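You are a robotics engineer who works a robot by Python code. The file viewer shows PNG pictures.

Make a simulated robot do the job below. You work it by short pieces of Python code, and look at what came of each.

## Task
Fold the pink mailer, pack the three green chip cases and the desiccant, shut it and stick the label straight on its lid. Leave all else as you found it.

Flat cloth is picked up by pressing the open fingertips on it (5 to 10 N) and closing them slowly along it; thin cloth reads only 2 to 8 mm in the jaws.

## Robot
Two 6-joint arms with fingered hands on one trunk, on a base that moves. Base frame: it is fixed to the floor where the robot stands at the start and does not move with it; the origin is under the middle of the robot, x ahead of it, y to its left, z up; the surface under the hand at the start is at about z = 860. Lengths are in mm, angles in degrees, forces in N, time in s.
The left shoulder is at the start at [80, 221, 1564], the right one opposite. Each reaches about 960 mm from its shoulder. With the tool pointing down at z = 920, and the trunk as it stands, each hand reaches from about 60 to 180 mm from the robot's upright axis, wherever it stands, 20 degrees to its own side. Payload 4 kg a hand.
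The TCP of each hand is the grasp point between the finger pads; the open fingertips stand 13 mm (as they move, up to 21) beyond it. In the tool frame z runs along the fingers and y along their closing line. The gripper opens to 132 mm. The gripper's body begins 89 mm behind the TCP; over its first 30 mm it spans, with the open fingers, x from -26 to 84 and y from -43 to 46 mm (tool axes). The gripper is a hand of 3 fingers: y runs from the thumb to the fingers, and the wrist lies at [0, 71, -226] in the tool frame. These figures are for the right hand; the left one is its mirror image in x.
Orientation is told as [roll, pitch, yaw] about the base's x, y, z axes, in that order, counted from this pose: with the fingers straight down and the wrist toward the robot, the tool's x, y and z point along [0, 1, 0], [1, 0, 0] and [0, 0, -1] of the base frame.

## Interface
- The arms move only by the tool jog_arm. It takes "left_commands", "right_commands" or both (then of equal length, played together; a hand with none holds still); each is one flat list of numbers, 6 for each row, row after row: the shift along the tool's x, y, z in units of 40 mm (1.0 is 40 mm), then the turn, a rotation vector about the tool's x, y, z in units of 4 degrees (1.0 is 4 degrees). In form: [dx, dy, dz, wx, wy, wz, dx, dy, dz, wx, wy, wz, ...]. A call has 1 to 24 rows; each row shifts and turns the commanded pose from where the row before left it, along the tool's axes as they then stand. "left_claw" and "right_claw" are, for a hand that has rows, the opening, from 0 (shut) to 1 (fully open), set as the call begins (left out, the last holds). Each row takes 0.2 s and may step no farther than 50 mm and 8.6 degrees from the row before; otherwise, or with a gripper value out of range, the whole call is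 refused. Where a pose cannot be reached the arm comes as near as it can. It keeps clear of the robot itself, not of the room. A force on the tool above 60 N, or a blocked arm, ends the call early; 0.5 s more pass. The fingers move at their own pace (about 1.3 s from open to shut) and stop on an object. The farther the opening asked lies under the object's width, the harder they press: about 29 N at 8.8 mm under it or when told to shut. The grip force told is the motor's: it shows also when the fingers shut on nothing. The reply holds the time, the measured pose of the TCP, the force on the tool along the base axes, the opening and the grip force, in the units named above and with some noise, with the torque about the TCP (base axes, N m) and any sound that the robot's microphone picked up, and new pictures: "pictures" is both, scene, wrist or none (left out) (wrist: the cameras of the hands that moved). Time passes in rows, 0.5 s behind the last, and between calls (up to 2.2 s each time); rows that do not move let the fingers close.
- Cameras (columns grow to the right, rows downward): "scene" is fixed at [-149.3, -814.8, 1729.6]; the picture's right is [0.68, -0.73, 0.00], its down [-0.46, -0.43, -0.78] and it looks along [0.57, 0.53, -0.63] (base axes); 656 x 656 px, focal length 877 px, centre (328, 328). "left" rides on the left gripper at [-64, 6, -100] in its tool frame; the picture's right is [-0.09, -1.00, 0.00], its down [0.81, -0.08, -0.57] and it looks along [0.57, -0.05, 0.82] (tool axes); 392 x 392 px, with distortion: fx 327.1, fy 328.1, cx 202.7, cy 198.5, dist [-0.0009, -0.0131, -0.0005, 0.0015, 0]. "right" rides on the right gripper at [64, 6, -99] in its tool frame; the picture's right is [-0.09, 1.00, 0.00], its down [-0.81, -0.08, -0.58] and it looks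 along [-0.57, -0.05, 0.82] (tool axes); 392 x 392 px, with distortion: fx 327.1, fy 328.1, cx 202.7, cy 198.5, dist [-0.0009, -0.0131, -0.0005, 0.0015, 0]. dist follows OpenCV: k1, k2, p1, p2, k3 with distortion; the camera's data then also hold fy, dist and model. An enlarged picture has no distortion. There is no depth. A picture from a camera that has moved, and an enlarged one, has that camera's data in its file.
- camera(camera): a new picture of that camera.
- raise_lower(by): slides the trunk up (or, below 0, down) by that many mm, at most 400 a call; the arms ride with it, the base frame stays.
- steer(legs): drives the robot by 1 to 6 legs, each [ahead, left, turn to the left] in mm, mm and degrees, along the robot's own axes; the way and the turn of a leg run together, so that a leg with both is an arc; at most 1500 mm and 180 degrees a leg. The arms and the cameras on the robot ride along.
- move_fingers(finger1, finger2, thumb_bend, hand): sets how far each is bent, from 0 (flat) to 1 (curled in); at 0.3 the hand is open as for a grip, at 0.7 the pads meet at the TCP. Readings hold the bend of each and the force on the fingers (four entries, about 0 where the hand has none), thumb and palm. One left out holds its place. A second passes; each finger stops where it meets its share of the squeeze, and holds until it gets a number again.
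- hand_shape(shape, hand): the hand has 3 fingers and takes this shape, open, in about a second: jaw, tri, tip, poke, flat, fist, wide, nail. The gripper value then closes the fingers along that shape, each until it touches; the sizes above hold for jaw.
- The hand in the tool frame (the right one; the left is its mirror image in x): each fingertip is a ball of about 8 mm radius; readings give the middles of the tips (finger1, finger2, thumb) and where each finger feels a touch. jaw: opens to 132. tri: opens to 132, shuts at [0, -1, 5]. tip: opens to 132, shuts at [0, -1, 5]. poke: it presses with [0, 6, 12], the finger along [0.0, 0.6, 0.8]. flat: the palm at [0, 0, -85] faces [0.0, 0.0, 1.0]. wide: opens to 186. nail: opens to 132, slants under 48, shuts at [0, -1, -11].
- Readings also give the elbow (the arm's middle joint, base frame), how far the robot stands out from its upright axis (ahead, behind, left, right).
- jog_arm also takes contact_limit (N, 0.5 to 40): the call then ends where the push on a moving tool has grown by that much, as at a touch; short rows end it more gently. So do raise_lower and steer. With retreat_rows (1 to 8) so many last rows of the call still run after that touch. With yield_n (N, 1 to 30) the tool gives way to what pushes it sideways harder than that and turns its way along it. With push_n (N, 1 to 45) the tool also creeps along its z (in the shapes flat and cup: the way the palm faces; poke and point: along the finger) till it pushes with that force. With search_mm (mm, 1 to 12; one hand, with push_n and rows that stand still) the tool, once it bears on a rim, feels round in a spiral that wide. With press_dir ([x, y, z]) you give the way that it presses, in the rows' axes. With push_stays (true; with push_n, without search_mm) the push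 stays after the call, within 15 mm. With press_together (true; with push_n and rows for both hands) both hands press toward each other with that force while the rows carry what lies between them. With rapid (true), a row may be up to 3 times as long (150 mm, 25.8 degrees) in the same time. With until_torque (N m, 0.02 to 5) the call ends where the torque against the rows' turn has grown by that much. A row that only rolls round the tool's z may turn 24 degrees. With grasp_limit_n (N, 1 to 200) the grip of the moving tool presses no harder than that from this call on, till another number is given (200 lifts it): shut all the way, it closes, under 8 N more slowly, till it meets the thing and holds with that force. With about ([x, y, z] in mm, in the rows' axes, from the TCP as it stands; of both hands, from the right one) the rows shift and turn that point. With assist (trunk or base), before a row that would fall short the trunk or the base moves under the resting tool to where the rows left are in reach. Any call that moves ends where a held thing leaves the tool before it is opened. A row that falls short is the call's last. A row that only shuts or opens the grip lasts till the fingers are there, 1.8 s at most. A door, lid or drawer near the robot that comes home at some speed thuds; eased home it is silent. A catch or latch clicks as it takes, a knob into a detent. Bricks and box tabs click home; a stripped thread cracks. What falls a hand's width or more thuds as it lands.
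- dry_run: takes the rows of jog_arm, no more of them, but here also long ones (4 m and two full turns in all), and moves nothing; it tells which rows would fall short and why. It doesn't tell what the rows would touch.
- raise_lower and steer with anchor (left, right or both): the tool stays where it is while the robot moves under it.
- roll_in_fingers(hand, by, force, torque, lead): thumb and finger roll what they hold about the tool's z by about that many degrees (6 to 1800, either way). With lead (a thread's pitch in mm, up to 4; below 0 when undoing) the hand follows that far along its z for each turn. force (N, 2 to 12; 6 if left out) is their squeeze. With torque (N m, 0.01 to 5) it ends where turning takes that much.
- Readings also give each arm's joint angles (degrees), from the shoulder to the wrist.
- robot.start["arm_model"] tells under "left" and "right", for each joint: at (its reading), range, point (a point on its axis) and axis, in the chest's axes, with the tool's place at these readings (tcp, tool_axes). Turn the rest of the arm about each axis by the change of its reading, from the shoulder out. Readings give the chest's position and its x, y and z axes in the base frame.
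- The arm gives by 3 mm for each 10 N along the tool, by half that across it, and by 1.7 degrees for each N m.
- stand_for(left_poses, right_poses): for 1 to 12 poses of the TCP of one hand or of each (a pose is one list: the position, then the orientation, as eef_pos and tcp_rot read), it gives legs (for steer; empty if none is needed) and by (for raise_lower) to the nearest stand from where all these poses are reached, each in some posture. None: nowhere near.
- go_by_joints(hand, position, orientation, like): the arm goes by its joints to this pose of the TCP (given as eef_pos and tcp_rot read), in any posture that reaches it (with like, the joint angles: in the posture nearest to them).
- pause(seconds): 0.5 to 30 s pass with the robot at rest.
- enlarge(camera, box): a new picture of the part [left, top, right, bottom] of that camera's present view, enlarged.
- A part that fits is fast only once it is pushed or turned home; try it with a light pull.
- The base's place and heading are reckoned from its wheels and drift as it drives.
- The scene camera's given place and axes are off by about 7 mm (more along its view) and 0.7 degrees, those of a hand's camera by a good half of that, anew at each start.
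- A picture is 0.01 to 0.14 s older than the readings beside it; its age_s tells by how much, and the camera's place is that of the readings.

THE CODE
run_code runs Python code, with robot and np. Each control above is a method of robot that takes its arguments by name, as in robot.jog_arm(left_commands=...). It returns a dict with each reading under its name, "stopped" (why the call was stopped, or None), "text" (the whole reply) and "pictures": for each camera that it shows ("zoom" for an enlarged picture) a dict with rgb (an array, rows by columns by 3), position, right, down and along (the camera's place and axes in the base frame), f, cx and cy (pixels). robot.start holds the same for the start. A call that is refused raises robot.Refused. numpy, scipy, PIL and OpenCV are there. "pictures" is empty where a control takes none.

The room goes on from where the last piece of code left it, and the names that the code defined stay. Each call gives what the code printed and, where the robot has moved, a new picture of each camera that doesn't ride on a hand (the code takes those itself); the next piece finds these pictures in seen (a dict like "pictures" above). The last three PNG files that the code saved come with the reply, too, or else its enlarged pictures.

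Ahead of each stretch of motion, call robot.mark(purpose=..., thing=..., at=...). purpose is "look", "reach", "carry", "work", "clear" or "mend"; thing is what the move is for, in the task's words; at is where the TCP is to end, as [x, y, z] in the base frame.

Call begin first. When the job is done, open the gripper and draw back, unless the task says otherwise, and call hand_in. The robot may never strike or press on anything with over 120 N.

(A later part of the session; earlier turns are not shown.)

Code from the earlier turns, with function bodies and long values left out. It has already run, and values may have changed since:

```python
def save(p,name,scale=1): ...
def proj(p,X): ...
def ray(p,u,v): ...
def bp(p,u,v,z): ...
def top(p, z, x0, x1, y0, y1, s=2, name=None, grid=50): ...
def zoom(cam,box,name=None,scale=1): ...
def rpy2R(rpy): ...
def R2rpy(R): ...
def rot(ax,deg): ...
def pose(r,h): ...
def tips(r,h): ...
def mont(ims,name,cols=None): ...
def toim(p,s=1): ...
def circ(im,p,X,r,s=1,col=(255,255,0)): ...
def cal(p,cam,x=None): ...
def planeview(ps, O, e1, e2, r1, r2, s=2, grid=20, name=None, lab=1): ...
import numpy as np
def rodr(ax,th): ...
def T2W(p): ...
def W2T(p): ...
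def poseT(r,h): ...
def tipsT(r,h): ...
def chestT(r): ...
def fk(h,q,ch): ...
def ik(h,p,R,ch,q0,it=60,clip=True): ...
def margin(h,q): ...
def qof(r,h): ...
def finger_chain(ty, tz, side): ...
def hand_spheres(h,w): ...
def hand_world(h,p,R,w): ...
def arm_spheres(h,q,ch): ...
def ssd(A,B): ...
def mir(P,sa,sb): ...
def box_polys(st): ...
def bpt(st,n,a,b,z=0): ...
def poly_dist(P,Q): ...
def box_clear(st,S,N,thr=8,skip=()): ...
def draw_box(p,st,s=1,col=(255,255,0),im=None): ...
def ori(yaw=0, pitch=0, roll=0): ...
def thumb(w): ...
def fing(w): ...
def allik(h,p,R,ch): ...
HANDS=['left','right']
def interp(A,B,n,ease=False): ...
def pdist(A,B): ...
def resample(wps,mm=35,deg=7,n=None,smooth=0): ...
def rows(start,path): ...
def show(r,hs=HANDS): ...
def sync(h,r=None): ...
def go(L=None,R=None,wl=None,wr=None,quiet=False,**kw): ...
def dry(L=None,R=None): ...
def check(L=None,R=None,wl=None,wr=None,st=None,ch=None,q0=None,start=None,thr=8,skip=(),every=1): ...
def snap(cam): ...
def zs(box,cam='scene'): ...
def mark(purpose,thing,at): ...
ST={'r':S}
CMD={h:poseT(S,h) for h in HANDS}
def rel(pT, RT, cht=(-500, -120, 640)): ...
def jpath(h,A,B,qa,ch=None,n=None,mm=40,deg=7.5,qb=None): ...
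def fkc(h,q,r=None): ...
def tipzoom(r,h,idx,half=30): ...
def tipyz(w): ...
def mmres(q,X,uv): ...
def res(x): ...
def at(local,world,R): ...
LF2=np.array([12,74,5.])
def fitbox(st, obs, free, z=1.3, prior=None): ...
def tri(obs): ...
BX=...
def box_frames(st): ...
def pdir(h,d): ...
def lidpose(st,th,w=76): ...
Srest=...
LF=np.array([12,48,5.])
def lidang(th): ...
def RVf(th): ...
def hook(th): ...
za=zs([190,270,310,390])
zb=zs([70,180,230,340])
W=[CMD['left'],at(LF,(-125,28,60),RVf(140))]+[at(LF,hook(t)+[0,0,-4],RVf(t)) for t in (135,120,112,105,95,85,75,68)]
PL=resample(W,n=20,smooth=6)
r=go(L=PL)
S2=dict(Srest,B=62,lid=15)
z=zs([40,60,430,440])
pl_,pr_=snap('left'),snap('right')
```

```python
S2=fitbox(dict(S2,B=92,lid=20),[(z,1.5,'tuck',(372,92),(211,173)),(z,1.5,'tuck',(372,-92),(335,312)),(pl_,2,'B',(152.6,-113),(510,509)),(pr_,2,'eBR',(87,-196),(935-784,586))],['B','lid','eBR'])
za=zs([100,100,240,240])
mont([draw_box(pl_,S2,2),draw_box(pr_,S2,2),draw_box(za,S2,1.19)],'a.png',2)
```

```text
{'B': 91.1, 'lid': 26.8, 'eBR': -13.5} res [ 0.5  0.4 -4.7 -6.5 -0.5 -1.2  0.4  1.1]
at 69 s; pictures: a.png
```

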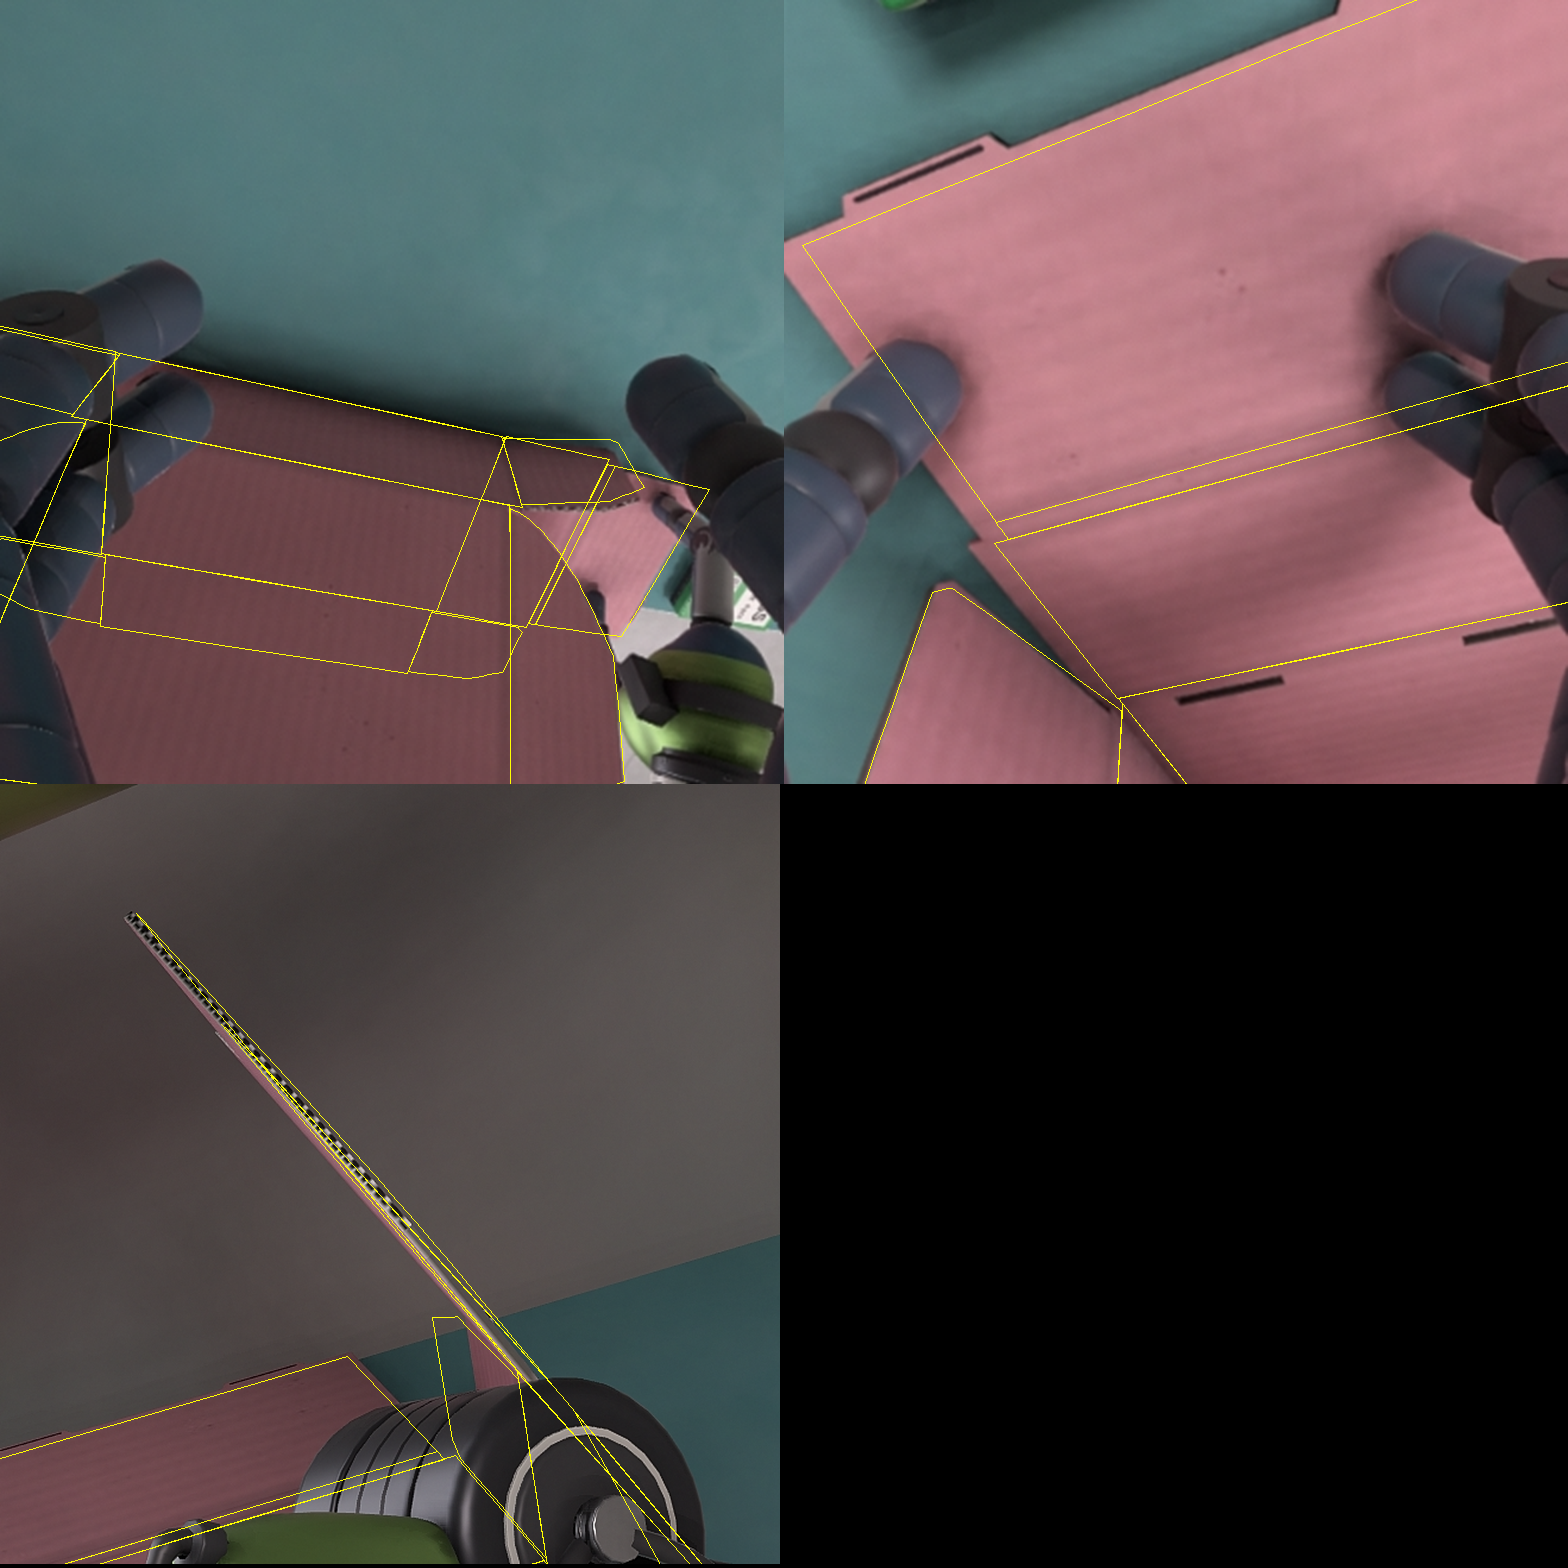

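```python
S2['eBL']=-14; S2['wR']=10
def Bp(a,b,z,st=None):
    st=st or BX; return rot('z',st.get('yaw',0))@np.array([a,b,z],float)+[st['a'],st['b'],0]
def side(az,phi,psi): return rot('y',-psi)@rot('z',az)@ori(0,-phi)
sync('left')
RH=ori(90,-55,3.7); Lhov=at(LF2,Bp(28,100,20),RH)
p,R=CMD['left']
WL=[(p,R),(np.array([60,-5,315.]),ori(96,-30)),(np.array([-90,10,325.]),ori(92,-45)),(np.array([-195,17,290.]),ori(90,-55,2)),(np.array([-200,17,170.]),RH),(np.array([-140,17,70.]),RH),Lhov]
PL=resample(WL,n=22,smooth=14)
WB=97
Rin=at(thumb(WB),Bp(95,-106,55),side(98,78,50)); Rout=at(thumb(WB),Bp(116,-222,58),side(98,78,50))
p,R=CMD['right']
PR=[(p,R)]*8+resample([(p,R),(p+[0,-5,30],R),(p+[20,-25,70],interp((p,R),Rout,3)[0][1]),Rout],n=14,smooth=8)
q=check(PL,PR,132,WB,st=S2,thr=18,skip=('base','F','oR','sR','iR','oL'),every=1); dry(PL,PR)
PR2=resample([Rout,Rin],n=4)+[at(thumb(WB),Bp(93,-106,55),side(98,78,ps)) for ps in range(40,-31,-10)]
LA=[27]*4+[27,16,4,-8,-20,-31,-42,-52]
check([at(LF2,Bp(28,100,10),RH)],PR2,132,WB,st=[dict(S2,lid=x) for x in LA],thr=10,skip=('base','F','oR','sR','iR','oL'),q0=q);
```

```text
0 | l [100 -15 272] q[ -5  24 100  38 -98 114] | r [ -96 -244   12] q[ -22  -10  101  -27  -59 -136] tab-2 
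 1 | l [ 86 -12 287] q[ -5  20 109  37 -97 112] | r [ -96 -244   12] q[ -22  -10  101  -27  -59 -136] tab-2 
 2 | l [ 71  -8 303] q[ -5  16 116  37 -96 109] | r [ -96 -244   12] q[ -22  -10  101  -27  -59 -136] tab-2 
 3 | l [ 51  -4 315] q[ -5  12 123  37 -95 106] | r [ -96 -244   12] q[ -22  -10  101  -27  -59 -136] tab-2 
 4 | l [ 20  -1 318] q[ -5   6 130  36 -94 104] | r [ -96 -244   12] q[ -22  -10  101  -27  -59 -136] tab-2 
 5 | l [-11   2 320] q[ -5   0 136  36 -92 102] | r [ -96 -244   12] q[ -22  -10  101  -27  -59 -136] tab-2 
 6 | l [-42   5 322] q[ -5  -6 142  36 -90  99] | r [ -96 -244   12] q[ -22  -10  101  -27  -59 -136] tab-2 
 7 | l [-72   8 324] q[ -5 -13 147  36 -86  96] ERR1 | r [ -96 -244   12] q[ -22  -10  101  -27  -59 -136] tab-2 
 8 | l [-103   11  320] q[ -6 -22 147  36 -81  91] ERR40 | r [ -95 -249   41] q[ -21  -11  106  -24  -63 -139] 
 9 | l [-132   13  311] q[ -7 -32 147  35 -73  85] ERR64 | r [ -91 -254   52] q[ -16  -11  108  -17  -63 -143] 
10 | l [-162   15  301] q[ -9 -42 147  36 -63  78] ERR78 | r [ -86 -259   61] q[ -11  -11  109   -9  -64 -145] 
11 | l [-190   17  288] q[-13 -51 147  37 -51  71] ERR69 | r [ -81 -263   70] q[  -6  -10  110   -2  -65 -148] 
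12 | l [-196   17  259] q[-15 -52 147  38 -45  68] ERR18 | r [ -77 -267   79] q[  -1   -9  110    5  -66 -150] 
13 | l [-198   17  228] q[-16 -52 144  40 -41  65] | r [ -72 -265   83] q[   2   -8  108   11  -67 -150] 
14 | l [-199   17  197] q[-17 -51 138  43 -36  61] | r [ -68 -260   84] q[   4   -8  106   17  -67 -149] 
15 | l [-196   17  166] q[-17 -50 133  46 -34  57] | r [ -64 -254   85] q[   6   -7  104   22  -67 -149] 
16 | l [-181   17  139] q[-14 -46 127  51 -35  51] | r [ -60 -249   87] q[   8   -6  101   27  -67 -148] 
17 | l [-165   17  112] q[-12 -43 122  55 -35  45] | r [ -56 -244   88] q[  10   -5   99   33  -66 -148] 
18 | l [-149   17   86] q[-10 -39 116  58 -35  41] | r [ -51 -239   90] q[  11   -5   95   38  -65 -148] 
19 | l [-129   17   63] q[ -9 -35 110  61 -36  37] | r [ -47 -233   91] q[  12   -4   92   44  -65 -147] 
20 | l [-103   17   45] q[ -7 -30 105  62 -36  35] | r [ -43 -228   92] q[  13   -3   89   49  -64 -147] r{wR: (f2tip, 13.5)} 
21 | l [-78  17  28] q[ -6 -26  99  64 -37  32] | r [ -39 -223   94] q[  14   -3   85   54  -63 -148] r{wR: (f2tip, 10.9)} 
left hand would fall short: row 8, 9, 10, 11, 12 (row 8: joint 3 at its end (1 is at the shoulder); short by 7.0 mm and 1.0 degrees; another posture of the arm reaches the last pose; with assist the robot looks for a place from which the rows are in reach)
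left fingertips at the last pose, as now bent (base frame): [[593.0, 235.0, 896.0], [580.0, 241.0, 877.0], [559.0, 146.0, 881.0]]
right fingertips at the last pose, as now bent (base frame): [[504.0, -22.0, 970.0], [519.0, -22.0, 989.0], [574.0, -61.0, 924.0]]
 0 | l [-78  17  18] q[ -6 -25  97  66 -36  30] tab2 | r [ -44 -194   93] q[   9   -4   86   54  -59 -145] r{eBR: (thtip, 4.5), wR: (f2, -7.4)} 
 1 | l [-78  17  18] q[ -6 -25  97  66 -36  30] tab2 | r [ -49 -165   92] q[   4   -6   88   53  -55 -141] r{eBR: (th, 0.7), wR: (f2, -4.1)} 
 2 | l [-78  17  18] q[ -6 -25  97  66 -36  30] tab2 | r [ -54 -135   91] q[   0   -7   88   51  -51 -138] r{eBR: (th, -3.5), wR: (f2, -5.0)} 
 3 | l [-78  17  18] q[ -6 -25  97  66 -36  30] tab2 | r [ -59 -106   91] q[  -6   -7   89   49  -47 -133] r{B: (thtip, 6.3), eBR: (th, -9.8), wR: (f2, -9.4)} 
 4 | l [-78  17  18] q[ -6 -25  97  66 -36  30] tab2 | r [ -54 -106   98] q[  -5   -4   89   43  -57 -122] r{B: (thtip, 4.3), lid: (f2, -2.5), eBR: (th, -9.4), wR: (f2, -11.5)} 
 5 | l [-78  17  18] q[ -6 -25  97  66 -36  30] tab2 | r [ -46 -106  104] q[  -5    0   87   40  -66 -113] r{B: (thtip, 4.3), lid: (f2, -4.8), eBR: (th, -7.0), wR: (f2, -11.1)} 
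 6 | l [-78  17  18] q[ -6 -25  97  66 -36  30] tab2 | r [ -37 -106  108] q[  -5    4   84   38  -75 -107] r{B: (thtip, 4.3), lid: (f2, -4.9), eBR: (th, -4.9), wR: (f2, -11.0)} 
 7 | l [-78  17  18] q[ -6 -25  97  66 -36  30] tab2 | r [ -28 -106  111] q[  -4    9   78   38  -82 -101] r{B: (thtip, 4.3), lid: (f2, -4.6), eBR: (th, -2.7), wR: (f2, -11.5)} 
 8 | l [-78  17  18] q[ -6 -25  97  66 -36  30] tab2 | r [ -18 -106  112] q[ -4  14  71  38 -89 -96] r{B: (thtip, 4.3), lid: (f2, -3.6), eBR: (th, -0.6), wR: (f2, -12.2)} 
 9 | l [-78  17  18] q[ -6 -25  97  66 -36  30] tab2 | r [  -8 -106  111] q[ -4  20  61  39 -94 -93] r{B: (thtip, 4.3), lid: (f2, -3.6), eBR: (th, 1.1), wR: (f2, -12.2)} 
10 | l [-78  17  18] q[ -6 -25  97  66 -36  30] tab2 | r [   2 -106  109] q[ -4  26  49  39 -97 -91] r{B: (th, 4.3), lid: (f2, -2.9), eBR: (th, 2.1), wR: (f2, -11.4)} 
11 | l [-78  17  18] q[ -6 -25  97  66 -36  30] tab2 | r [  11 -106  105] q[ -3  37  27  40 -96 -92] dq22 r{B: (th, 4.2), lid: (f2, -3.4), eBR: (th, 2.4), wR: (f2, -11.8)}
at 69 s; pictures: scene
```

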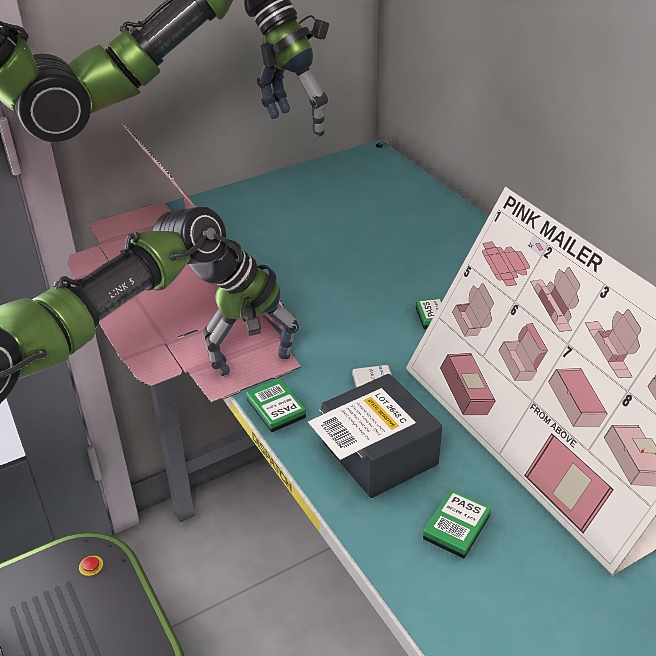

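```python
p,R=CMD['left']
WL=[(p,R),(np.array([40,-20,305.]),ori(96,-14)),(np.array([-100,-35,302.]),ori(92,-17)),(np.array([-185,-35,290.]),ori(90,-20)),(np.array([-195,-10,190.]),ori(90,-36)),(np.array([-150,12,85.]),ori(90,-50,3)),Lhov]
PL=resample(WL,n=22,smooth=14)
WB=120; AZ=85
Rin=at(thumb(WB),Bp(95,-106,55),side(AZ,78,48)); Rout=at(thumb(WB),Bp(118,-222,58),side(AZ,78,60)); Rmid=at(thumb(WB),Bp(114,-180,56),side(AZ,78,58))
p,R=CMD['right']
PR=[(p,R)]*8+resample([(p,R),(p+[0,-5,30],R),(p+[10,-25,65],interp((p,R),Rout,3)[0][1]),Rout],n=14,smooth=8)
q=check(PL,PR,132,WB,st=S2,thr=18,skip=('base','F','oR','sR','iR','oL'),every=2); dry(PL,PR)
PR2=resample([Rout,Rmid,Rin],n=5)+[at(thumb(WB),Bp(92,-106,55),side(AZ,78,ps)) for ps in range(40,-31,-10)]
LA=[27]*5+[27,16,4,-8,-20,-31,-42,-52]
check([at(LF2,Bp(28,100,10),RH)],PR2,132,WB,st=[dict(S2,lid=x) for x in LA],thr=10,skip=('base','F','oR','sR','iR','oL'),q0=q);
```

```text
0 | l [ 91 -19 272] q[  -6   25   99   38 -101  117] | r [ -96 -244   12] q[ -22  -10  101  -27  -59 -136] tab-2 
 2 | l [ 43 -20 301] q[  -6   20  114   39 -106  118] | r [ -96 -244   12] q[ -22  -10  101  -27  -59 -136] tab-2 
 4 | l [-13 -26 304] q[  -8   13  125   39 -108  120] | r [ -96 -244   12] q[ -22  -10  101  -27  -59 -136] tab-2 
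 6 | l [-69 -32 303] q[ -11    5  135   38 -109  121] | r [ -96 -244   12] q[ -22  -10  101  -27  -59 -136] tab-2 
 8 | l [-125  -35  299] q[ -14   -3  144   36 -108  121] l{tuck: (f2tip, 9.8)} | r [ -95 -250   42] q[ -20  -11  106  -23  -63 -140] 
 9 | l [-153  -35  295] q[ -16   -9  147   35 -106  120] ERR5 l{tuck: (f1tip, 14.5)} | r [ -93 -254   51] q[ -15  -12  109  -15  -61 -143] 
10 | l [-179  -34  287] q[ -18  -15  147   33 -102  118] ERR34 | r [ -91 -259   59] q[  -9  -13  110   -6  -60 -146] 
11 | l [-188  -28  262] q[-19 -24 147  30 -91 111] ERR34 | r [ -88 -264   67] q[  -4  -13  111    2  -60 -149] 
12 | l [-191  -21  235] q[-18 -31 147  30 -79 103] ERR13 | r [ -86 -268   75] q[   2  -13  111   11  -60 -152] 
14 | l [-190   -8  181] q[-17 -40 140  34 -59  87] | r [ -78 -259   80] q[   8  -12  107   26  -59 -154] 
16 | l [-169    3  130] q[-14 -40 129  40 -47  70] | r [ -71 -248   84] q[  13  -11  101   40  -58 -156] 
18 | l [-143   12   81] q[-11 -37 116  52 -39  51] | r [ -63 -237   87] q[  15  -10   94   54  -56 -159] 
20 | l [-100   16   45] q[ -7 -29 105  60 -38  39] | r [ -55 -226   91] q[  16   -8   85   69  -55 -162] 
21 | l [-78  17  28] q[ -6 -26  99  64 -37  32] | r [ -51 -220   93] q[  16   -7   80   77  -54 -164] r{wR: (f2tip, 17.8)} 
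left hand would fall short: row 10, 11, 12 (row 10: joint 3 at its end (1 is at the shoulder); short by 10.0 mm and 0.0 degrees; another posture of the arm reaches the last pose; with assist the robot looks for a place from which the rows are in reach)
left fingertips at the last pose, as now bent (base frame): [[594.0, 235.0, 896.0], [580.0, 241.0, 877.0], [559.0, 146.0, 881.0]]
right fingertips at the last pose, as now bent (base frame): [[493.0, -13.0, 965.0], [503.0, -18.0, 986.0], [566.0, -56.0, 929.0]]
 0 | l [-78  17  18] q[ -6 -25  97  66 -36  30] tab2 | r [ -52 -197   93] q[  12   -9   81   76  -50 -161] 
 1 | l [-78  17  18] q[ -6 -25  97  66 -36  30] tab2 | r [ -54 -173   93] q[   7   -9   83   74  -46 -157] r{eBR: (th, 1.5)} 
 2 | l [-78  17  18] q[ -6 -25  97  66 -36  30] tab2 | r [ -58 -150   96] q[   3  -10   85   70  -44 -149] r{eBR: (th, -8.5)} 
 3 | l [-78  17  18] q[ -6 -25  97  66 -36  30] tab2 | r [ -61 -127   99] q[  -2  -11   87   64  -41 -140] r{eBR: (th, -10.5), wR: (f2, 9.0)} 
 4 | l [-78  17  18] q[ -6 -25  97  66 -36  30] tab2 | r [ -65 -104  101] q[  -6  -11   89   58  -40 -131] r{B: (th, 2.4), eBR: (th, -10.3), wR: (palm, 3.1)} 
 5 | l [-78  17  18] q[ -6 -25  97  66 -36  30] tab2 | r [ -61 -104  108] q[  -6  -10   91   50  -47 -117] r{B: (th, -0.4), lid: (f2, 0.9), eBR: (th, -11.3), wR: (f2, -7.4)} 
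 6 | l [-78  17  18] q[ -6 -25  97  66 -36  30] tab2 | r [ -51 -104  114] q[  -6   -7   92   43  -57 -105] r{B: (th, -0.0), lid: (f2, -1.0), eBR: (th, -10.2), wR: (f2, -9.5)} 
 7 | l [-78  17  18] q[ -6 -25  97  66 -36  30] tab2 | r [ -40 -104  119] q[ -5  -3  91  39 -66 -96] r{B: (th, 0.4), lid: (f2tip, -0.8), eBR: (th, -11.2), wR: (f2, -9.8)} 
 8 | l [-78  17  18] q[ -6 -25  97  66 -36  30] tab2 | r [ -29 -104  122] q[ -5   1  88  38 -76 -89] r{B: (th, 0.9), lid: (f2tip, -0.1), eBR: (th, -10.7), wR: (f2, -9.8)} 
 9 | l [-78  17  18] q[ -6 -25  97  66 -36  30] tab2 | r [ -17 -104  123] q[ -5   6  83  38 -84 -83] r{B: (th, 1.5), lid: (f2tip, 1.2), eBR: (th, -9.7), wR: (f2, -9.2)} 
10 | l [-78  17  18] q[ -6 -25  97  66 -36  30] tab2 | r [  -5 -104  122] q[ -4  11  76  38 -91 -78] r{B: (th, 2.1), lid: (f2tip, 1.2), eBR: (th, -7.2), wR: (f2, -9.5)} 
11 | l [-78  17  18] q[ -6 -25  97  66 -36  30] tab2 | r [   6 -104  119] q[ -4  17  68  39 -96 -74] r{B: (th, 2.6), lid: (f2tip, 2.0), eBR: (th, -4.9), wR: (f2, -9.0)} 
12 | l [-78  17  18] q[ -6 -25  97  66 -36  30] tab2 | r [  17 -104  113] q[  -4   23   56   40 -100  -71] r{B: (th, 2.8), lid: (f2tip, 1.4), eBR: (th, -2.4), wR: (f2, -9.6)}
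at 69 s; pictures: scene
```

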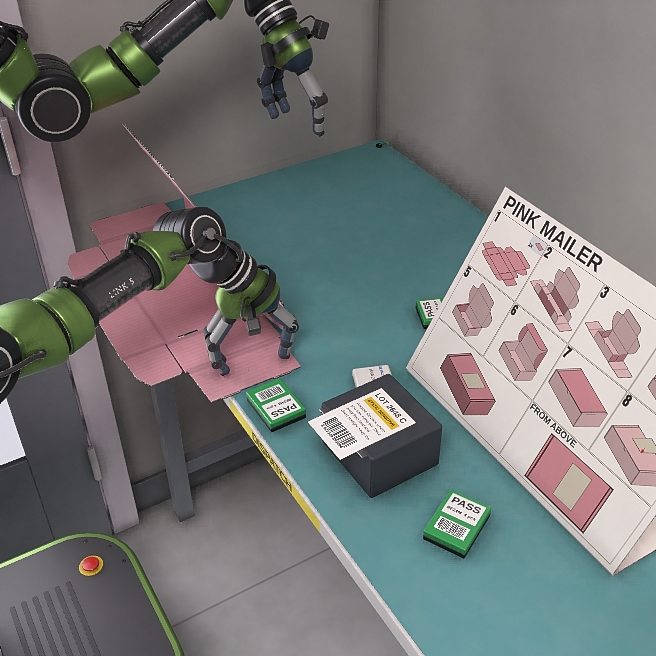

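```python
mark('clear','pink mailer',CMD['left'][0]+[0,0,50])
r=robot.raise_lower(by=50); ST['r']=r
for h in HANDS: sync(h)
show(r)
p,R=CMD['left']
WL=[(p,R),(np.array([20,-20,310.]),ori(96,-14)),(np.array([-100,-30,308.]),ori(92,-17)),(np.array([-183,-30,296.]),ori(90,-20)),(np.array([-193,-10,190.]),ori(90,-36)),(np.array([-150,12,85.]),ori(90,-50,3)),Lhov]
PL=resample(WL,n=19,smooth=14)
Rout=at(thumb(WB),Bp(120,-222,58),side(AZ+3,78,54)); Rmid=at(thumb(WB),Bp(116,-175,56),side(AZ+3,78,53))
p,R=CMD['right']
PR=resample([(p,R),(p+[10,-20,35],interp((p,R),Rout,3)[0][1]),Rout],n=15,smooth=8)
q=check(PL,PR,132,WB,st=S2,thr=18,skip=('base','F','oR','sR','iR','oL'),every=2); dry(PL,PR)
PR2=resample([Rout,Rmid,Rin],n=5)+[at(thumb(WB),Bp(92,-106,55),side(AZ,78,ps)) for ps in range(40,-31,-10)]
check([at(LF2,Bp(28,100,10),RH)],PR2,132,WB,st=[dict(S2,lid=x) for x in LA],thr=10,skip=('base','F','oR','sR','iR','oL'),q0=q,every=2);
```

```text
t 70.5 stopped: None {}
  left p [116.9 -18.  305.5] rpy [ -6.9   1.4 100.1] dcmd [0. 0. 0.] [0. 0. 0.] F [-0.   0.1 -0.1] M [-0.03 -0.02  0.01] w 79.2 gf 0.1 ff [0.0, 0.1, 0.1, 0.0, 0.1, 0.0] q [ -5.  28.  93.  38. -99. 117.]
  right p [ -95.9 -242.5   60.8] rpy [ -0.2  -0.1 164.7] dcmd [0. 0. 0.] [0. 0. 0.] F [-0.3 -0.2 -0.4] M [ 0.03 -0.    0.01] w 76.5 gf 0.0 ff [0.0, 0.1, 0.0, 0.0, 0.0, 0.0] q [ -23.  -11.  102.  -27.  -59. -135.]
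 0 | l [ 85 -19 307] q[  -5   23  100   38 -100  116] | r [ -94 -247   68] q[ -18  -12  103  -20  -58 -138] 
 2 | l [ 21 -20 310] q[  -7   13  116   38 -102  115] | r [ -90 -255   82] q[  -9  -12  105   -5  -57 -144] 
 4 | l [-43 -25 309] q[  -9    4  127   37 -103  115] | r [ -86 -262   95] q[   0  -12  106   10  -58 -150] 
 6 | l [-108  -30  307] q[ -12   -6  138   36 -102  115] | r [ -78 -254   96] q[   6  -11  102   22  -57 -152] 
 8 | l [-171  -30  297] q[-16 -19 146  33 -96 112] | r [ -70 -246   97] q[  10   -9   96   34  -56 -154] 
10 | l [-188  -19  240] q[-18 -34 142  32 -72  98] | r [ -62 -237   97] q[  13   -8   89   47  -55 -156] 
12 | l [-187   -7  177] q[-17 -40 131  37 -51  80] | r [ -53 -229   98] q[  15   -6   81   59  -54 -159] r{wR: (f2tip, 17.5)} 
14 | l [-164    5  119] q[-13 -38 117  48 -40  58] | r [ -45 -220   98] q[  15   -3   72   72  -53 -163] r{wR: (f2tip, 9.3)} 
16 | l [-128   14   68] q[ -9 -32 102  63 -35  36] | r [ -45 -220   98] q[  15   -3   72   72  -53 -163] r{wR: (f2tip, 9.3)} 
18 | l [-78  17  28] q[ -6 -22  88  74 -34  19] | r [ -45 -220   98] q[  15   -3   72   72  -53 -163] r{wR: (f2tip, 9.3)} 
every row is in reach
left fingertips at the last pose, as now bent (base frame): [[591.0, 236.0, 898.0], [578.0, 242.0, 879.0], [557.0, 147.0, 884.0]]
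right fingertips at the last pose, as now bent (base frame): [[498.0, -16.0, 975.0], [512.0, -20.0, 994.0], [569.0, -58.0, 931.0]]
 0 | l [-78  17  18] q[ -6 -22  85  77 -34  17] tab2 | r [ -47 -197   98] q[  11   -4   73   72  -50 -161] r{wR: (f2, -1.9)} 
 2 | l [-78  17  18] q[ -6 -22  85  77 -34  17] tab2 | r [ -54 -150   99] q[   3   -7   75   71  -43 -154] r{eBR: (th, -6.2), wR: (f2, 4.4)} 
 4 | l [-78  17  18] q[ -6 -22  85  77 -34  17] tab2 | r [ -65 -104  101] q[  -7   -8   77   69  -36 -143] r{B: (th, 2.4), eBR: (th, -10.3), wR: (palm, 3.1)} 
 6 | l [-78  17  18] q[ -6 -22  85  77 -34  17] tab2 | r [ -51 -104  114] q[  -6   -5   82   47  -51 -113] r{B: (th, -0.0), lid: (f2, -1.0), eBR: (th, -10.2), wR: (f2, -9.5)} 
 8 | l [-78  17  18] q[ -6 -22  85  77 -34  17] tab2 | r [ -29 -104  122] q[ -5   3  78  40 -69 -95] r{B: (th, 0.9), lid: (f2tip, -0.1), eBR: (th, -10.7), wR: (f2, -9.8)} 
10 | l [-78  17  18] q[ -6 -22  85  77 -34  17] tab2 | r [  -5 -104  122] q[ -4  13  66  38 -84 -84] r{B: (th, 2.1), lid: (f2tip, 1.2), eBR: (th, -7.2), wR: (f2, -9.5)} 
12 | l [-78  17  18] q[ -6 -22  85  77 -34  17] tab2 | r [  17 -104  113] q[ -4  28  41  39 -91 -78] dq15 r{B: (th, 2.8), lid: (f2tip, 1.4), eBR: (th, -2.4), wR: (f2, -9.6)}
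at 70 s; pictures: scene
```

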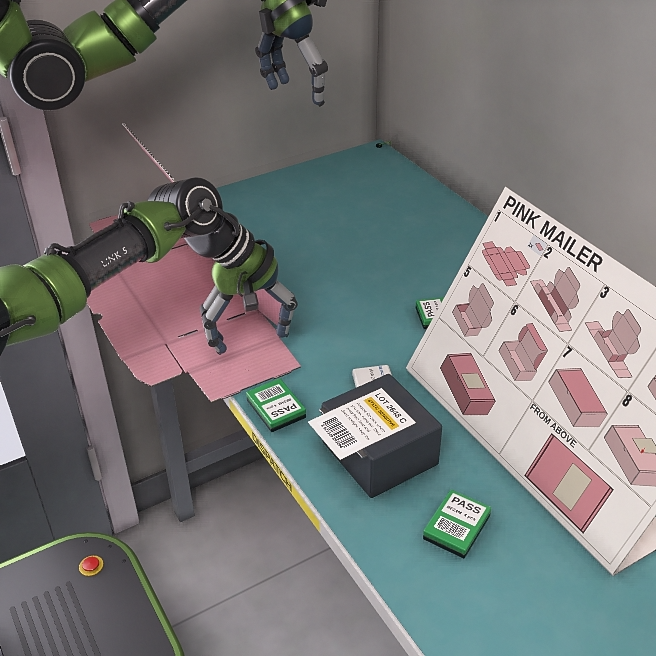

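```python
WB=132
Rout=at(thumb(WB),Bp(120,-224,58),side(86,78,54))
p,R=CMD['right']
PR=resample([(p,R),(p+[0,-25,35],interp((p,R),Rout,3)[0][1]),Rout],n=17,smooth=8)
q=check(PL,PR,132,WB,st=S2,thr=12,skip=('base','F','oR','sR','iR','oL'),every=4)
mark('reach','pink mailer',Lhov[0])
r=go(PL,PR,wl=132,wr=WB)
for h in HANDS: print(h,tipsT(r,h).round(1).tolist())
z=zs([40,60,430,440]); draw_box(z,S2,1.5).save('a.png')
pl_,pr_=snap('left'),snap('right'); mont([draw_box(p,S2,2) for p in (pl_,pr_)],'b.png')
```

```text
0 | l [ 85 -19 307] q[  -5   23  100   38 -100  116] | r [ -96 -247   67] q[ -18  -12  103  -20  -58 -138] 
 4 | l [-43 -25 309] q[  -9    4  127   37 -103  115] | r [ -96 -265   92] q[  -1  -14  107    7  -57 -150] 
 8 | l [-171  -30  297] q[-16 -19 146  33 -96 112] | r [ -82 -254   98] q[   9  -12  100   29  -57 -154] 
12 | l [-187   -7  177] q[-17 -40 131  37 -51  80] | r [ -66 -237  100] q[  14   -9   88   51  -55 -157] 
16 | l [-128   14   68] q[ -9 -32 102  63 -35  36] | r [ -50 -221  102] q[  16   -5   73   74  -53 -163] r{wR: (f2tip, 11.2)} 
18 | l [-78  17  28] q[ -6 -22  88  74 -34  19] | r [ -50 -221  102] q[  16   -5   73   74  -53 -163] r{wR: (f2tip, 11.2)} 
t 75.6 stopped: None {}
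  left p [-79.6  16.1  31.8] rpy [-54.9  -3.6  90.1] dcmd [-1.9 -1.3  3.9] [-0.1  0.1  0.2] F [1.2 0.  0.1] M [ 0.02 -0.03 -0.01] w 132.0 gf 0.1 ff [0.1, 0.0, 0.0, 0.0, 0.0, 0.1] q [ -7. -23.  89.  74. -34.  20.]
  right p [ -49.8 -221.2  100.6] rpy [-84.9 -35.7 164.9] dcmd [-0.1 -0.3 -1.5] [-0.3 -0.1 -0. ] F [-0.1  0.3  0.5] M [-0.    0.01  0.  ] w 131.8 gf 0.1 ff [0.1, 0.0, 0.0, 0.0, 0.0, 0.1] q [  16.   -5.   73.   74.  -54. -163.]
  extra {"left joints allow a turn about the tool's z of": [290.0, -50.0], "right joints allow a turn about the tool's z of": [140.0, 0.0]}
left [[-68.4, 88.9, 43.4], [-82.8, 90.8, 23.5], [-76.4, -58.0, 24.9]]
right [[-113.4, -200.5, 134.0], [-99.0, -201.1, 152.6], [9.8, -232.6, 56.1]]
at 76 s; pictures: scene, a.png, b.png
```

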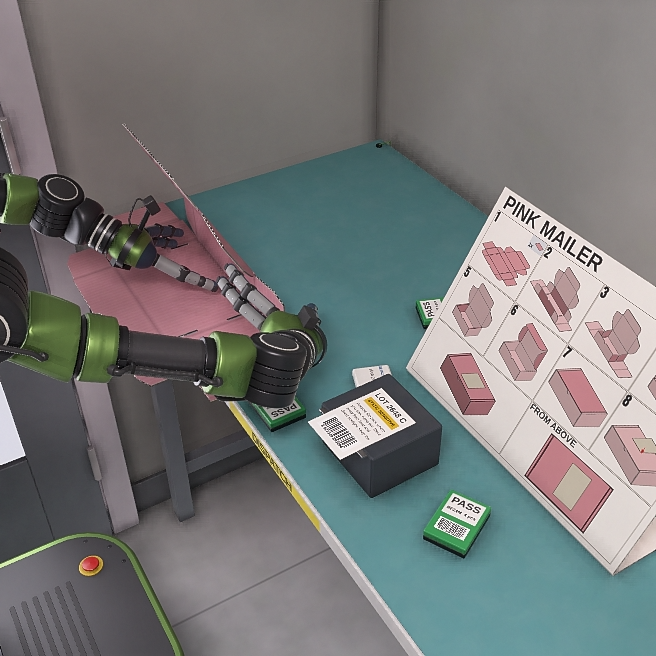

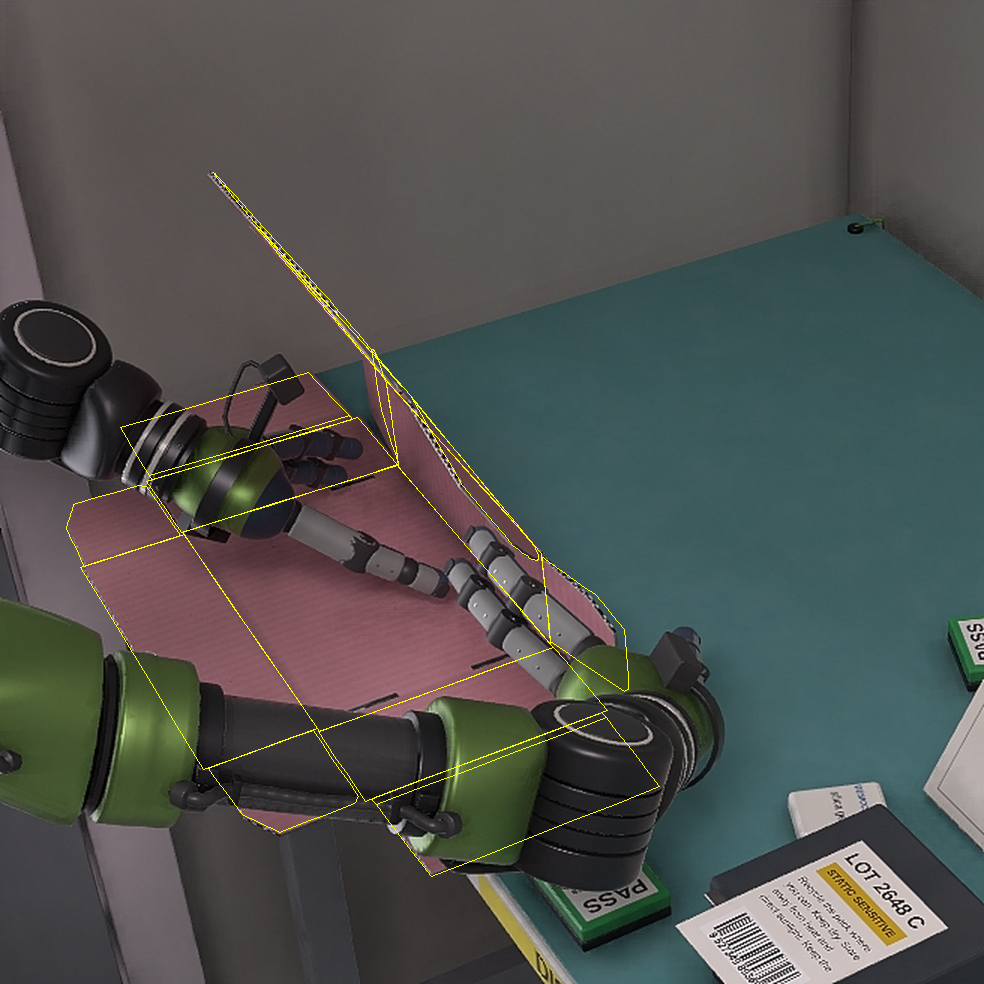

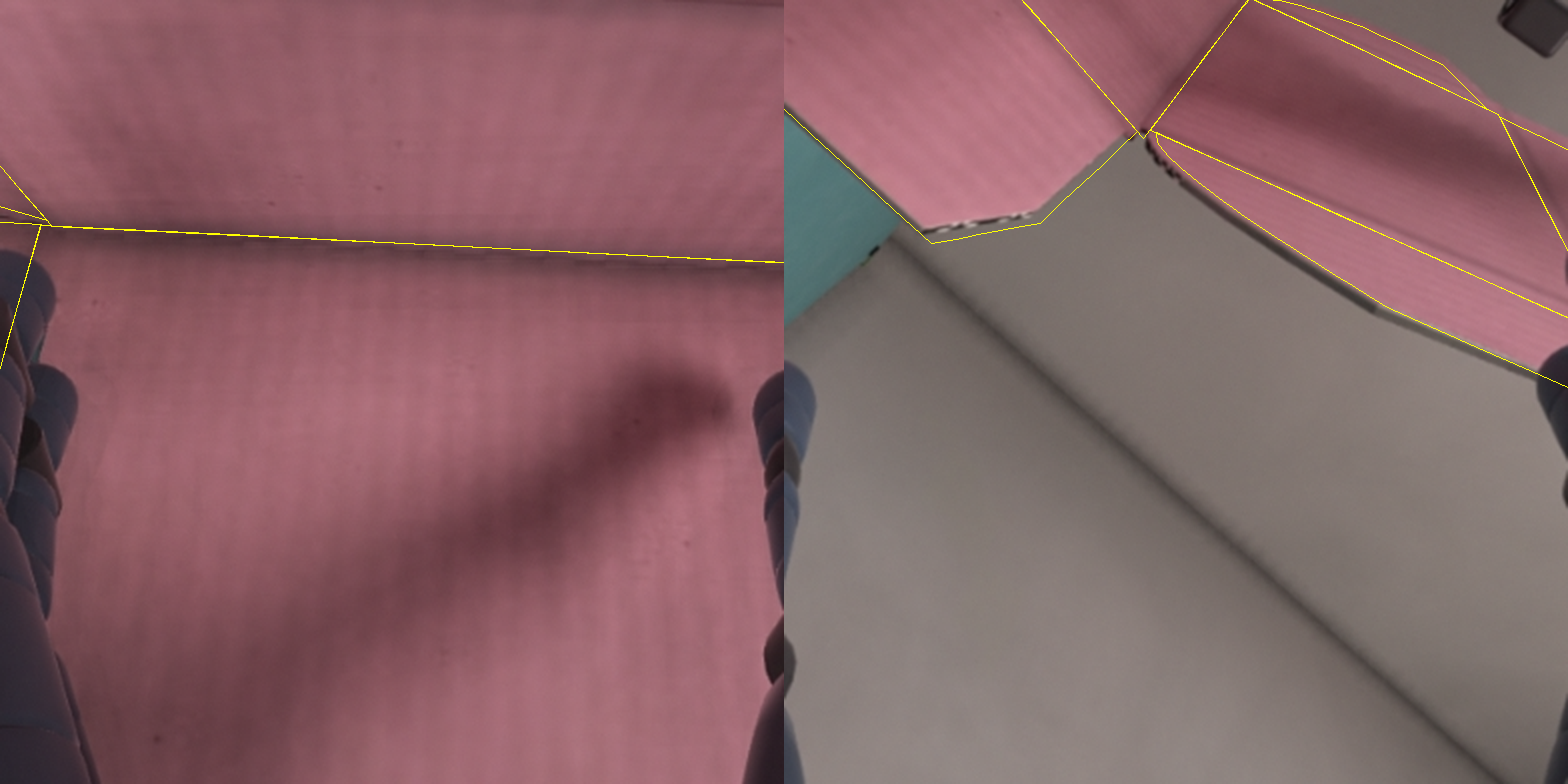

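```python
def hold(h,N,n=7):
    r=go(**{('L' if h=='left' else 'R'):[CMD[h]]*n},push_n=N,press_dir=pdir(h,[0,0,-1]),push_stays=True)
    p,R=poseT(r,h); c=abs((CMD[h][1][:,2])[2]); CMD[h]=(p-[0,0,N*(0.15+0.15*c*c)],CMD[h][1]); return r
for h in HANDS: sync(h)
mark('work','pink mailer',at(LF2,Bp(28,100,10),RH)[0])
r=go(L=[at(LF2,Bp(28,100,14),RH)],quiet=True); r=hold('left',20,6)
Rmid=at(thumb(WB),Bp(113,-172,56),side(86,78,54)); Rin=at(thumb(WB),Bp(94,-106,55),side(85,78,47))
PR=resample([CMD['right'],Rmid,Rin],n=6)+[at(thumb(WB),Bp(92,-106,55),side(85,78,ps)) for ps in range(42,-1,-6)]
mark('work','pink mailer',PR[-1][0])
r=go(R=PR); print(tipsT(r,'right').round(1))
S3=dict(S2,lid=-17,eBR=10,wR=-5)
z=zs([40,60,430,440]); draw_box(z,S3,1.5).save('a.png')
pl_,pr_=snap('left'),snap('right'); mont([draw_box(p,S3,2) for p in (pl_,pr_)],'b.png')
```

```text
t 78.2 stopped: None {}
  left p [-77.4  16.2  16.8] rpy [-55.7  -3.2  90.1] dcmd [ 0.2 -1.2 -5.1] [-0.5 -0.7  0.1] F [-0.6  1.5 18.6] M [-0.3  -0.05 -0.07] w 131.0 gf 0.0 ff [0.0, 7.7, 0.1, 0.1, 10.8, 0.0] q [ -6. -22.  85.  79. -33.  14.]
  right p [ -52.1 -222.8  103.6] rpy [-85.1 -35.7 164.8] dcmd [-2.2 -1.6  3. ] [ 0.2 -0.  -0.2] F [-0.4  0.1 -0.5] M [-0.   -0.03  0.  ] w 131.8 gf 0.0 ff [0.1, 0.0, 0.0, 0.0, 0.1, 0.1] q [  16.   -5.   73.   74.  -54. -163.]
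  extra {'left_mean force': [-0.93, 1.9, 16.41], 'left_still pressing with': 20, 'left_touch': [None, [15.6, 80.2, 9.7], [5.4, -83.1, 8.6]], 'right_mean force': [0.0, -0.18, -0.13], "left joints allow a turn about the tool's z of": [290.0, -50.0]}
t 81.7 stopped: None {}
  left p [-77.6  16.6  17. ] rpy [-55.5  -3.4  90.2] dcmd [-0.1  0.4  4.2] [-0.3 -0.5  0.2] F [-3.3  1.7 21. ] M [-0.1   0.01  0.06] w 131.8 gf 0.0 ff [0.0, 9.4, 0.0, 0.1, 11.2, 0.0] q [ -6. -22.  85.  79. -33.  15.]
  right p [ -18.5 -104.2  130.7] rpy [ -1.  -78.4  85.7] dcmd [-1.8 -1.5  1.8] [ 0.4 -0.2 -0.2] F [ 3.  -1.6 -2.1] M [ 0.03 -0.35  0.03] w 131.2 gf 0.1 ff [0.1, 1.1, 0.0, 0.0, 4.3, 0.0] q [ -5.   6.  76.  39. -78. -88.]
  extra {'left_still pressing with': 20, 'left_touch': [None, [16.1, 79.8, 11.1], [4.8, -83.2, 9.5]], 'right_touch': [None, [-20.1, 27.9, -88.2], [6.9, -66.7, -17.0]], "right joints allow a turn about the tool's z of": [100.0, -70.0]}
[[ -28.4  -83.9  201.9]
 [  -4.9  -85.2  201.2]
 [ -18.7 -115.2   57.1]]
at 82 s; pictures: scene, a.png, b.png
```

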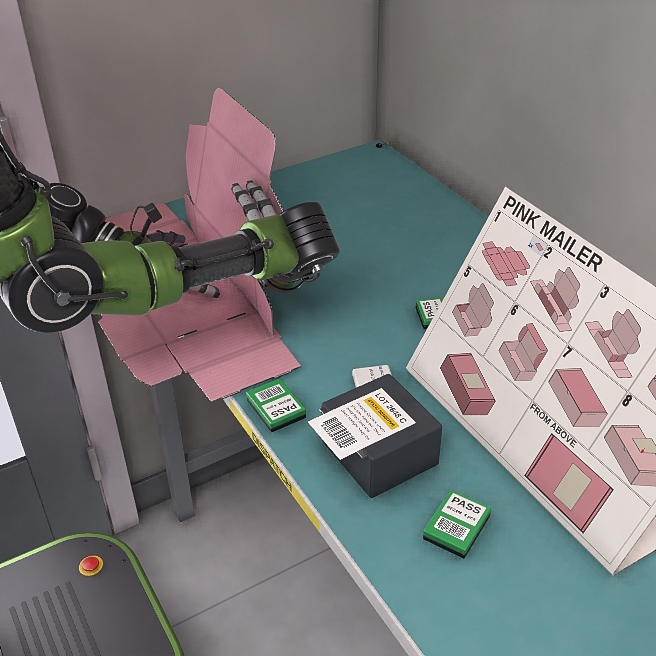

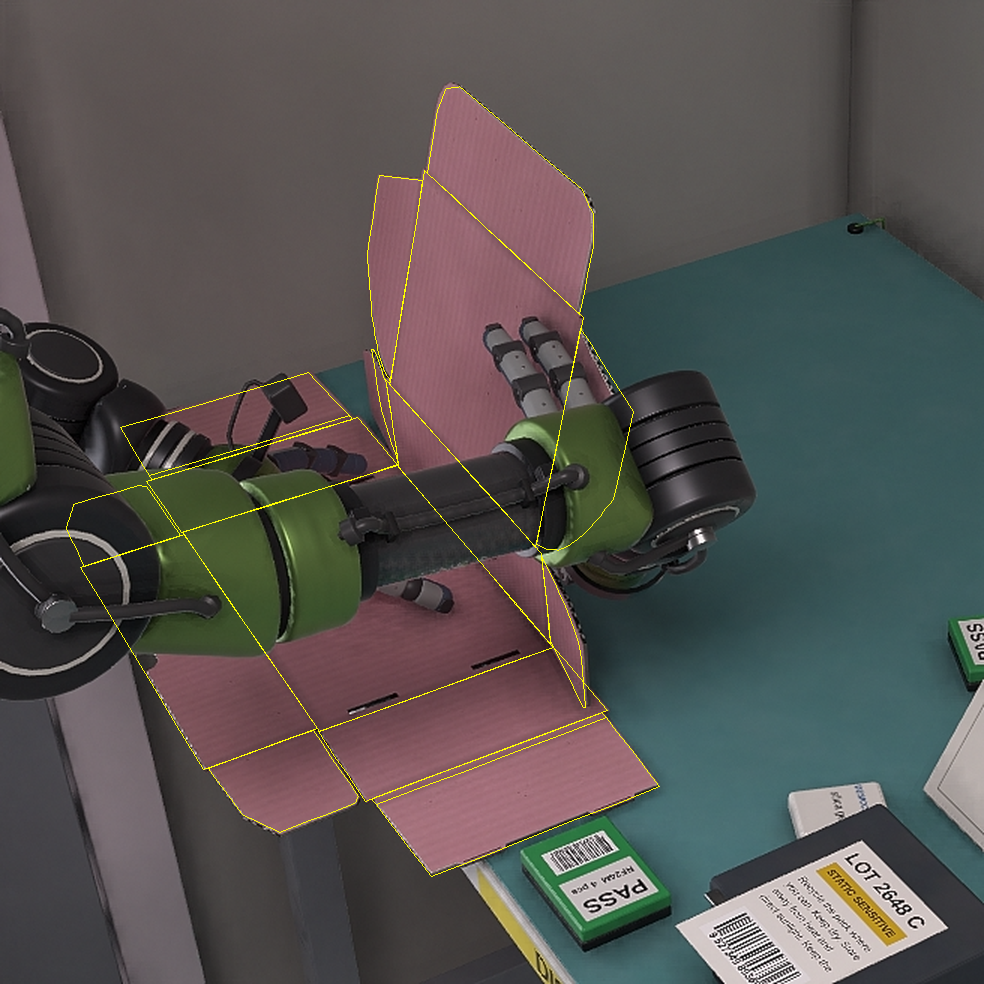

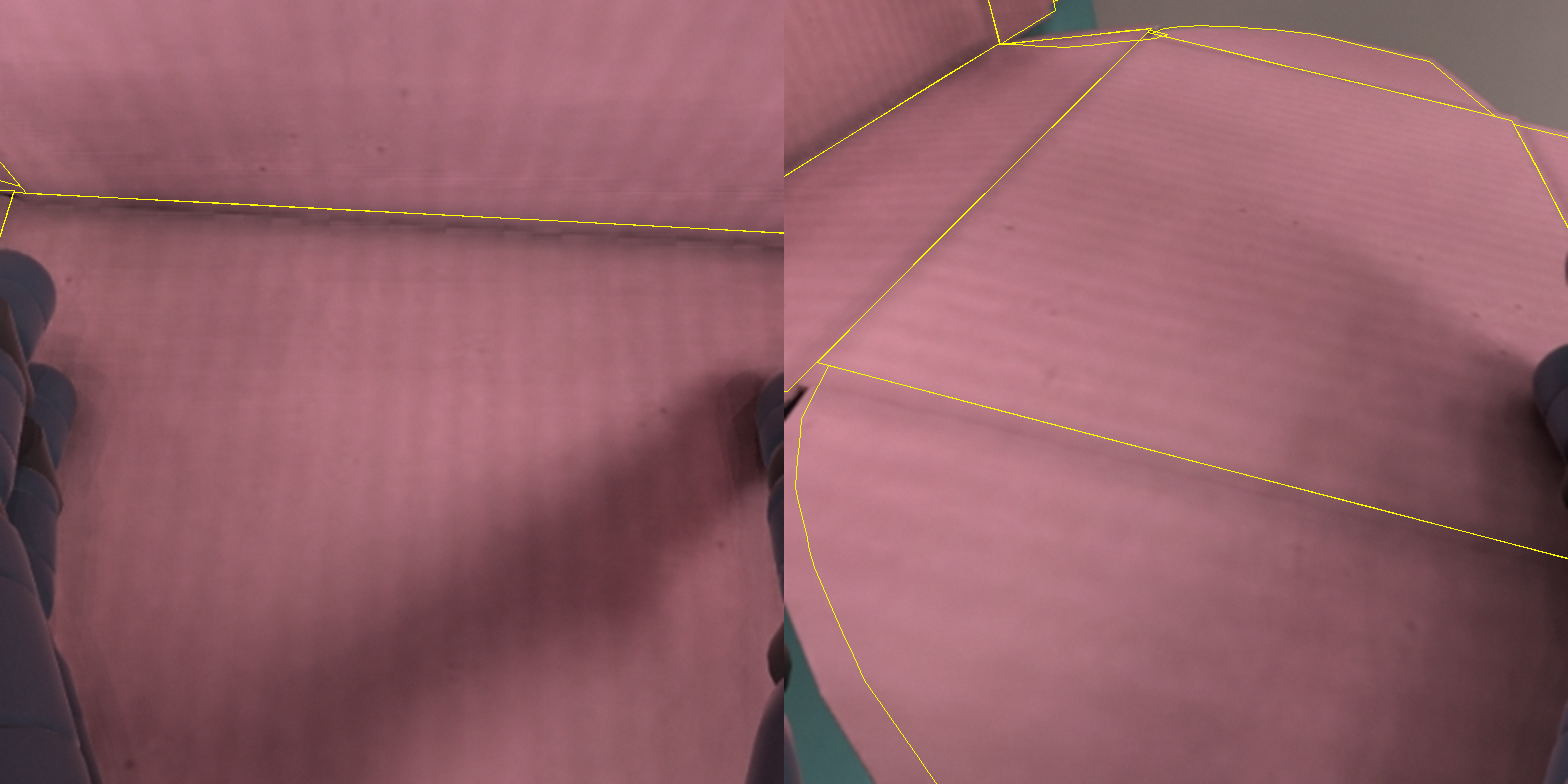

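```python
PR=[at(thumb(WB),Bp(92,-106,55),side(84,78,ps)) for ps in range(-4,-33,-4)]
dry(None,PR)
mark('work','pink mailer',PR[-1][0])
r=go(R=PR,contact_limit=8); print(tipsT(r,'right').round(1))
S3=dict(S3,lid=-48)
z=zs([40,60,430,440]); draw_box(z,S3,1.5).save('a.png')
pr_=snap('right'); draw_box(pr_,S3,2).save('b.png')
```

```text
every row is in reach
right fingertips at the last pose, as now bent (base frame): [[667.0, 65.0, 1045.0], [686.0, 57.0, 1032.0], [591.0, 53.0, 918.0]]
t 84.1 stopped: None {}
  left p [-77.5  16.3  16.9] rpy [-55.4  -3.2  89.9] dcmd [-0.   0.1  4.1] [-0.5 -0.4 -0.1] F [-3.7  1.7 21.1] M [-0.23 -0.   -0.02] w 131.8 gf 0.1 ff [0.1, 9.0, 0.1, 0.1, 11.9, 0.0] q [ -6. -22.  85.  79. -34.  15.]
  right p [  23.8 -103.7  118.7] rpy [ 66.  -56.6  21.3] dcmd [ 1.4 -0.9  1.7] [ 0.4 -1.7 -0. ] F [ 6.5 -0.9 -5.4] M [ 0.03 -0.95  0.04] w 130.6 gf 0.1 ff [0.0, 2.1, 0.1, 0.0, 10.2, 0.1] q [ -4.  27.  43.  40. -92. -77.]
  extra {'left_still pressing with': 20, 'left_touch': [None, [15.6, 79.8, 10.2], [4.8, -82.6, 8.9]], 'right_touch': [None, [-19.9, 28.4, -88.6], [6.0, -80.4, 7.9]], "right joints allow a turn about the tool's z of": [20.0, -100.0]}
[[  51.7  -83.3  185. ]
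 [  71.5  -84.8  172.4]
 [ -13.  -114.3   56.9]]
at 84 s; pictures: scene, a.png, b.png
```

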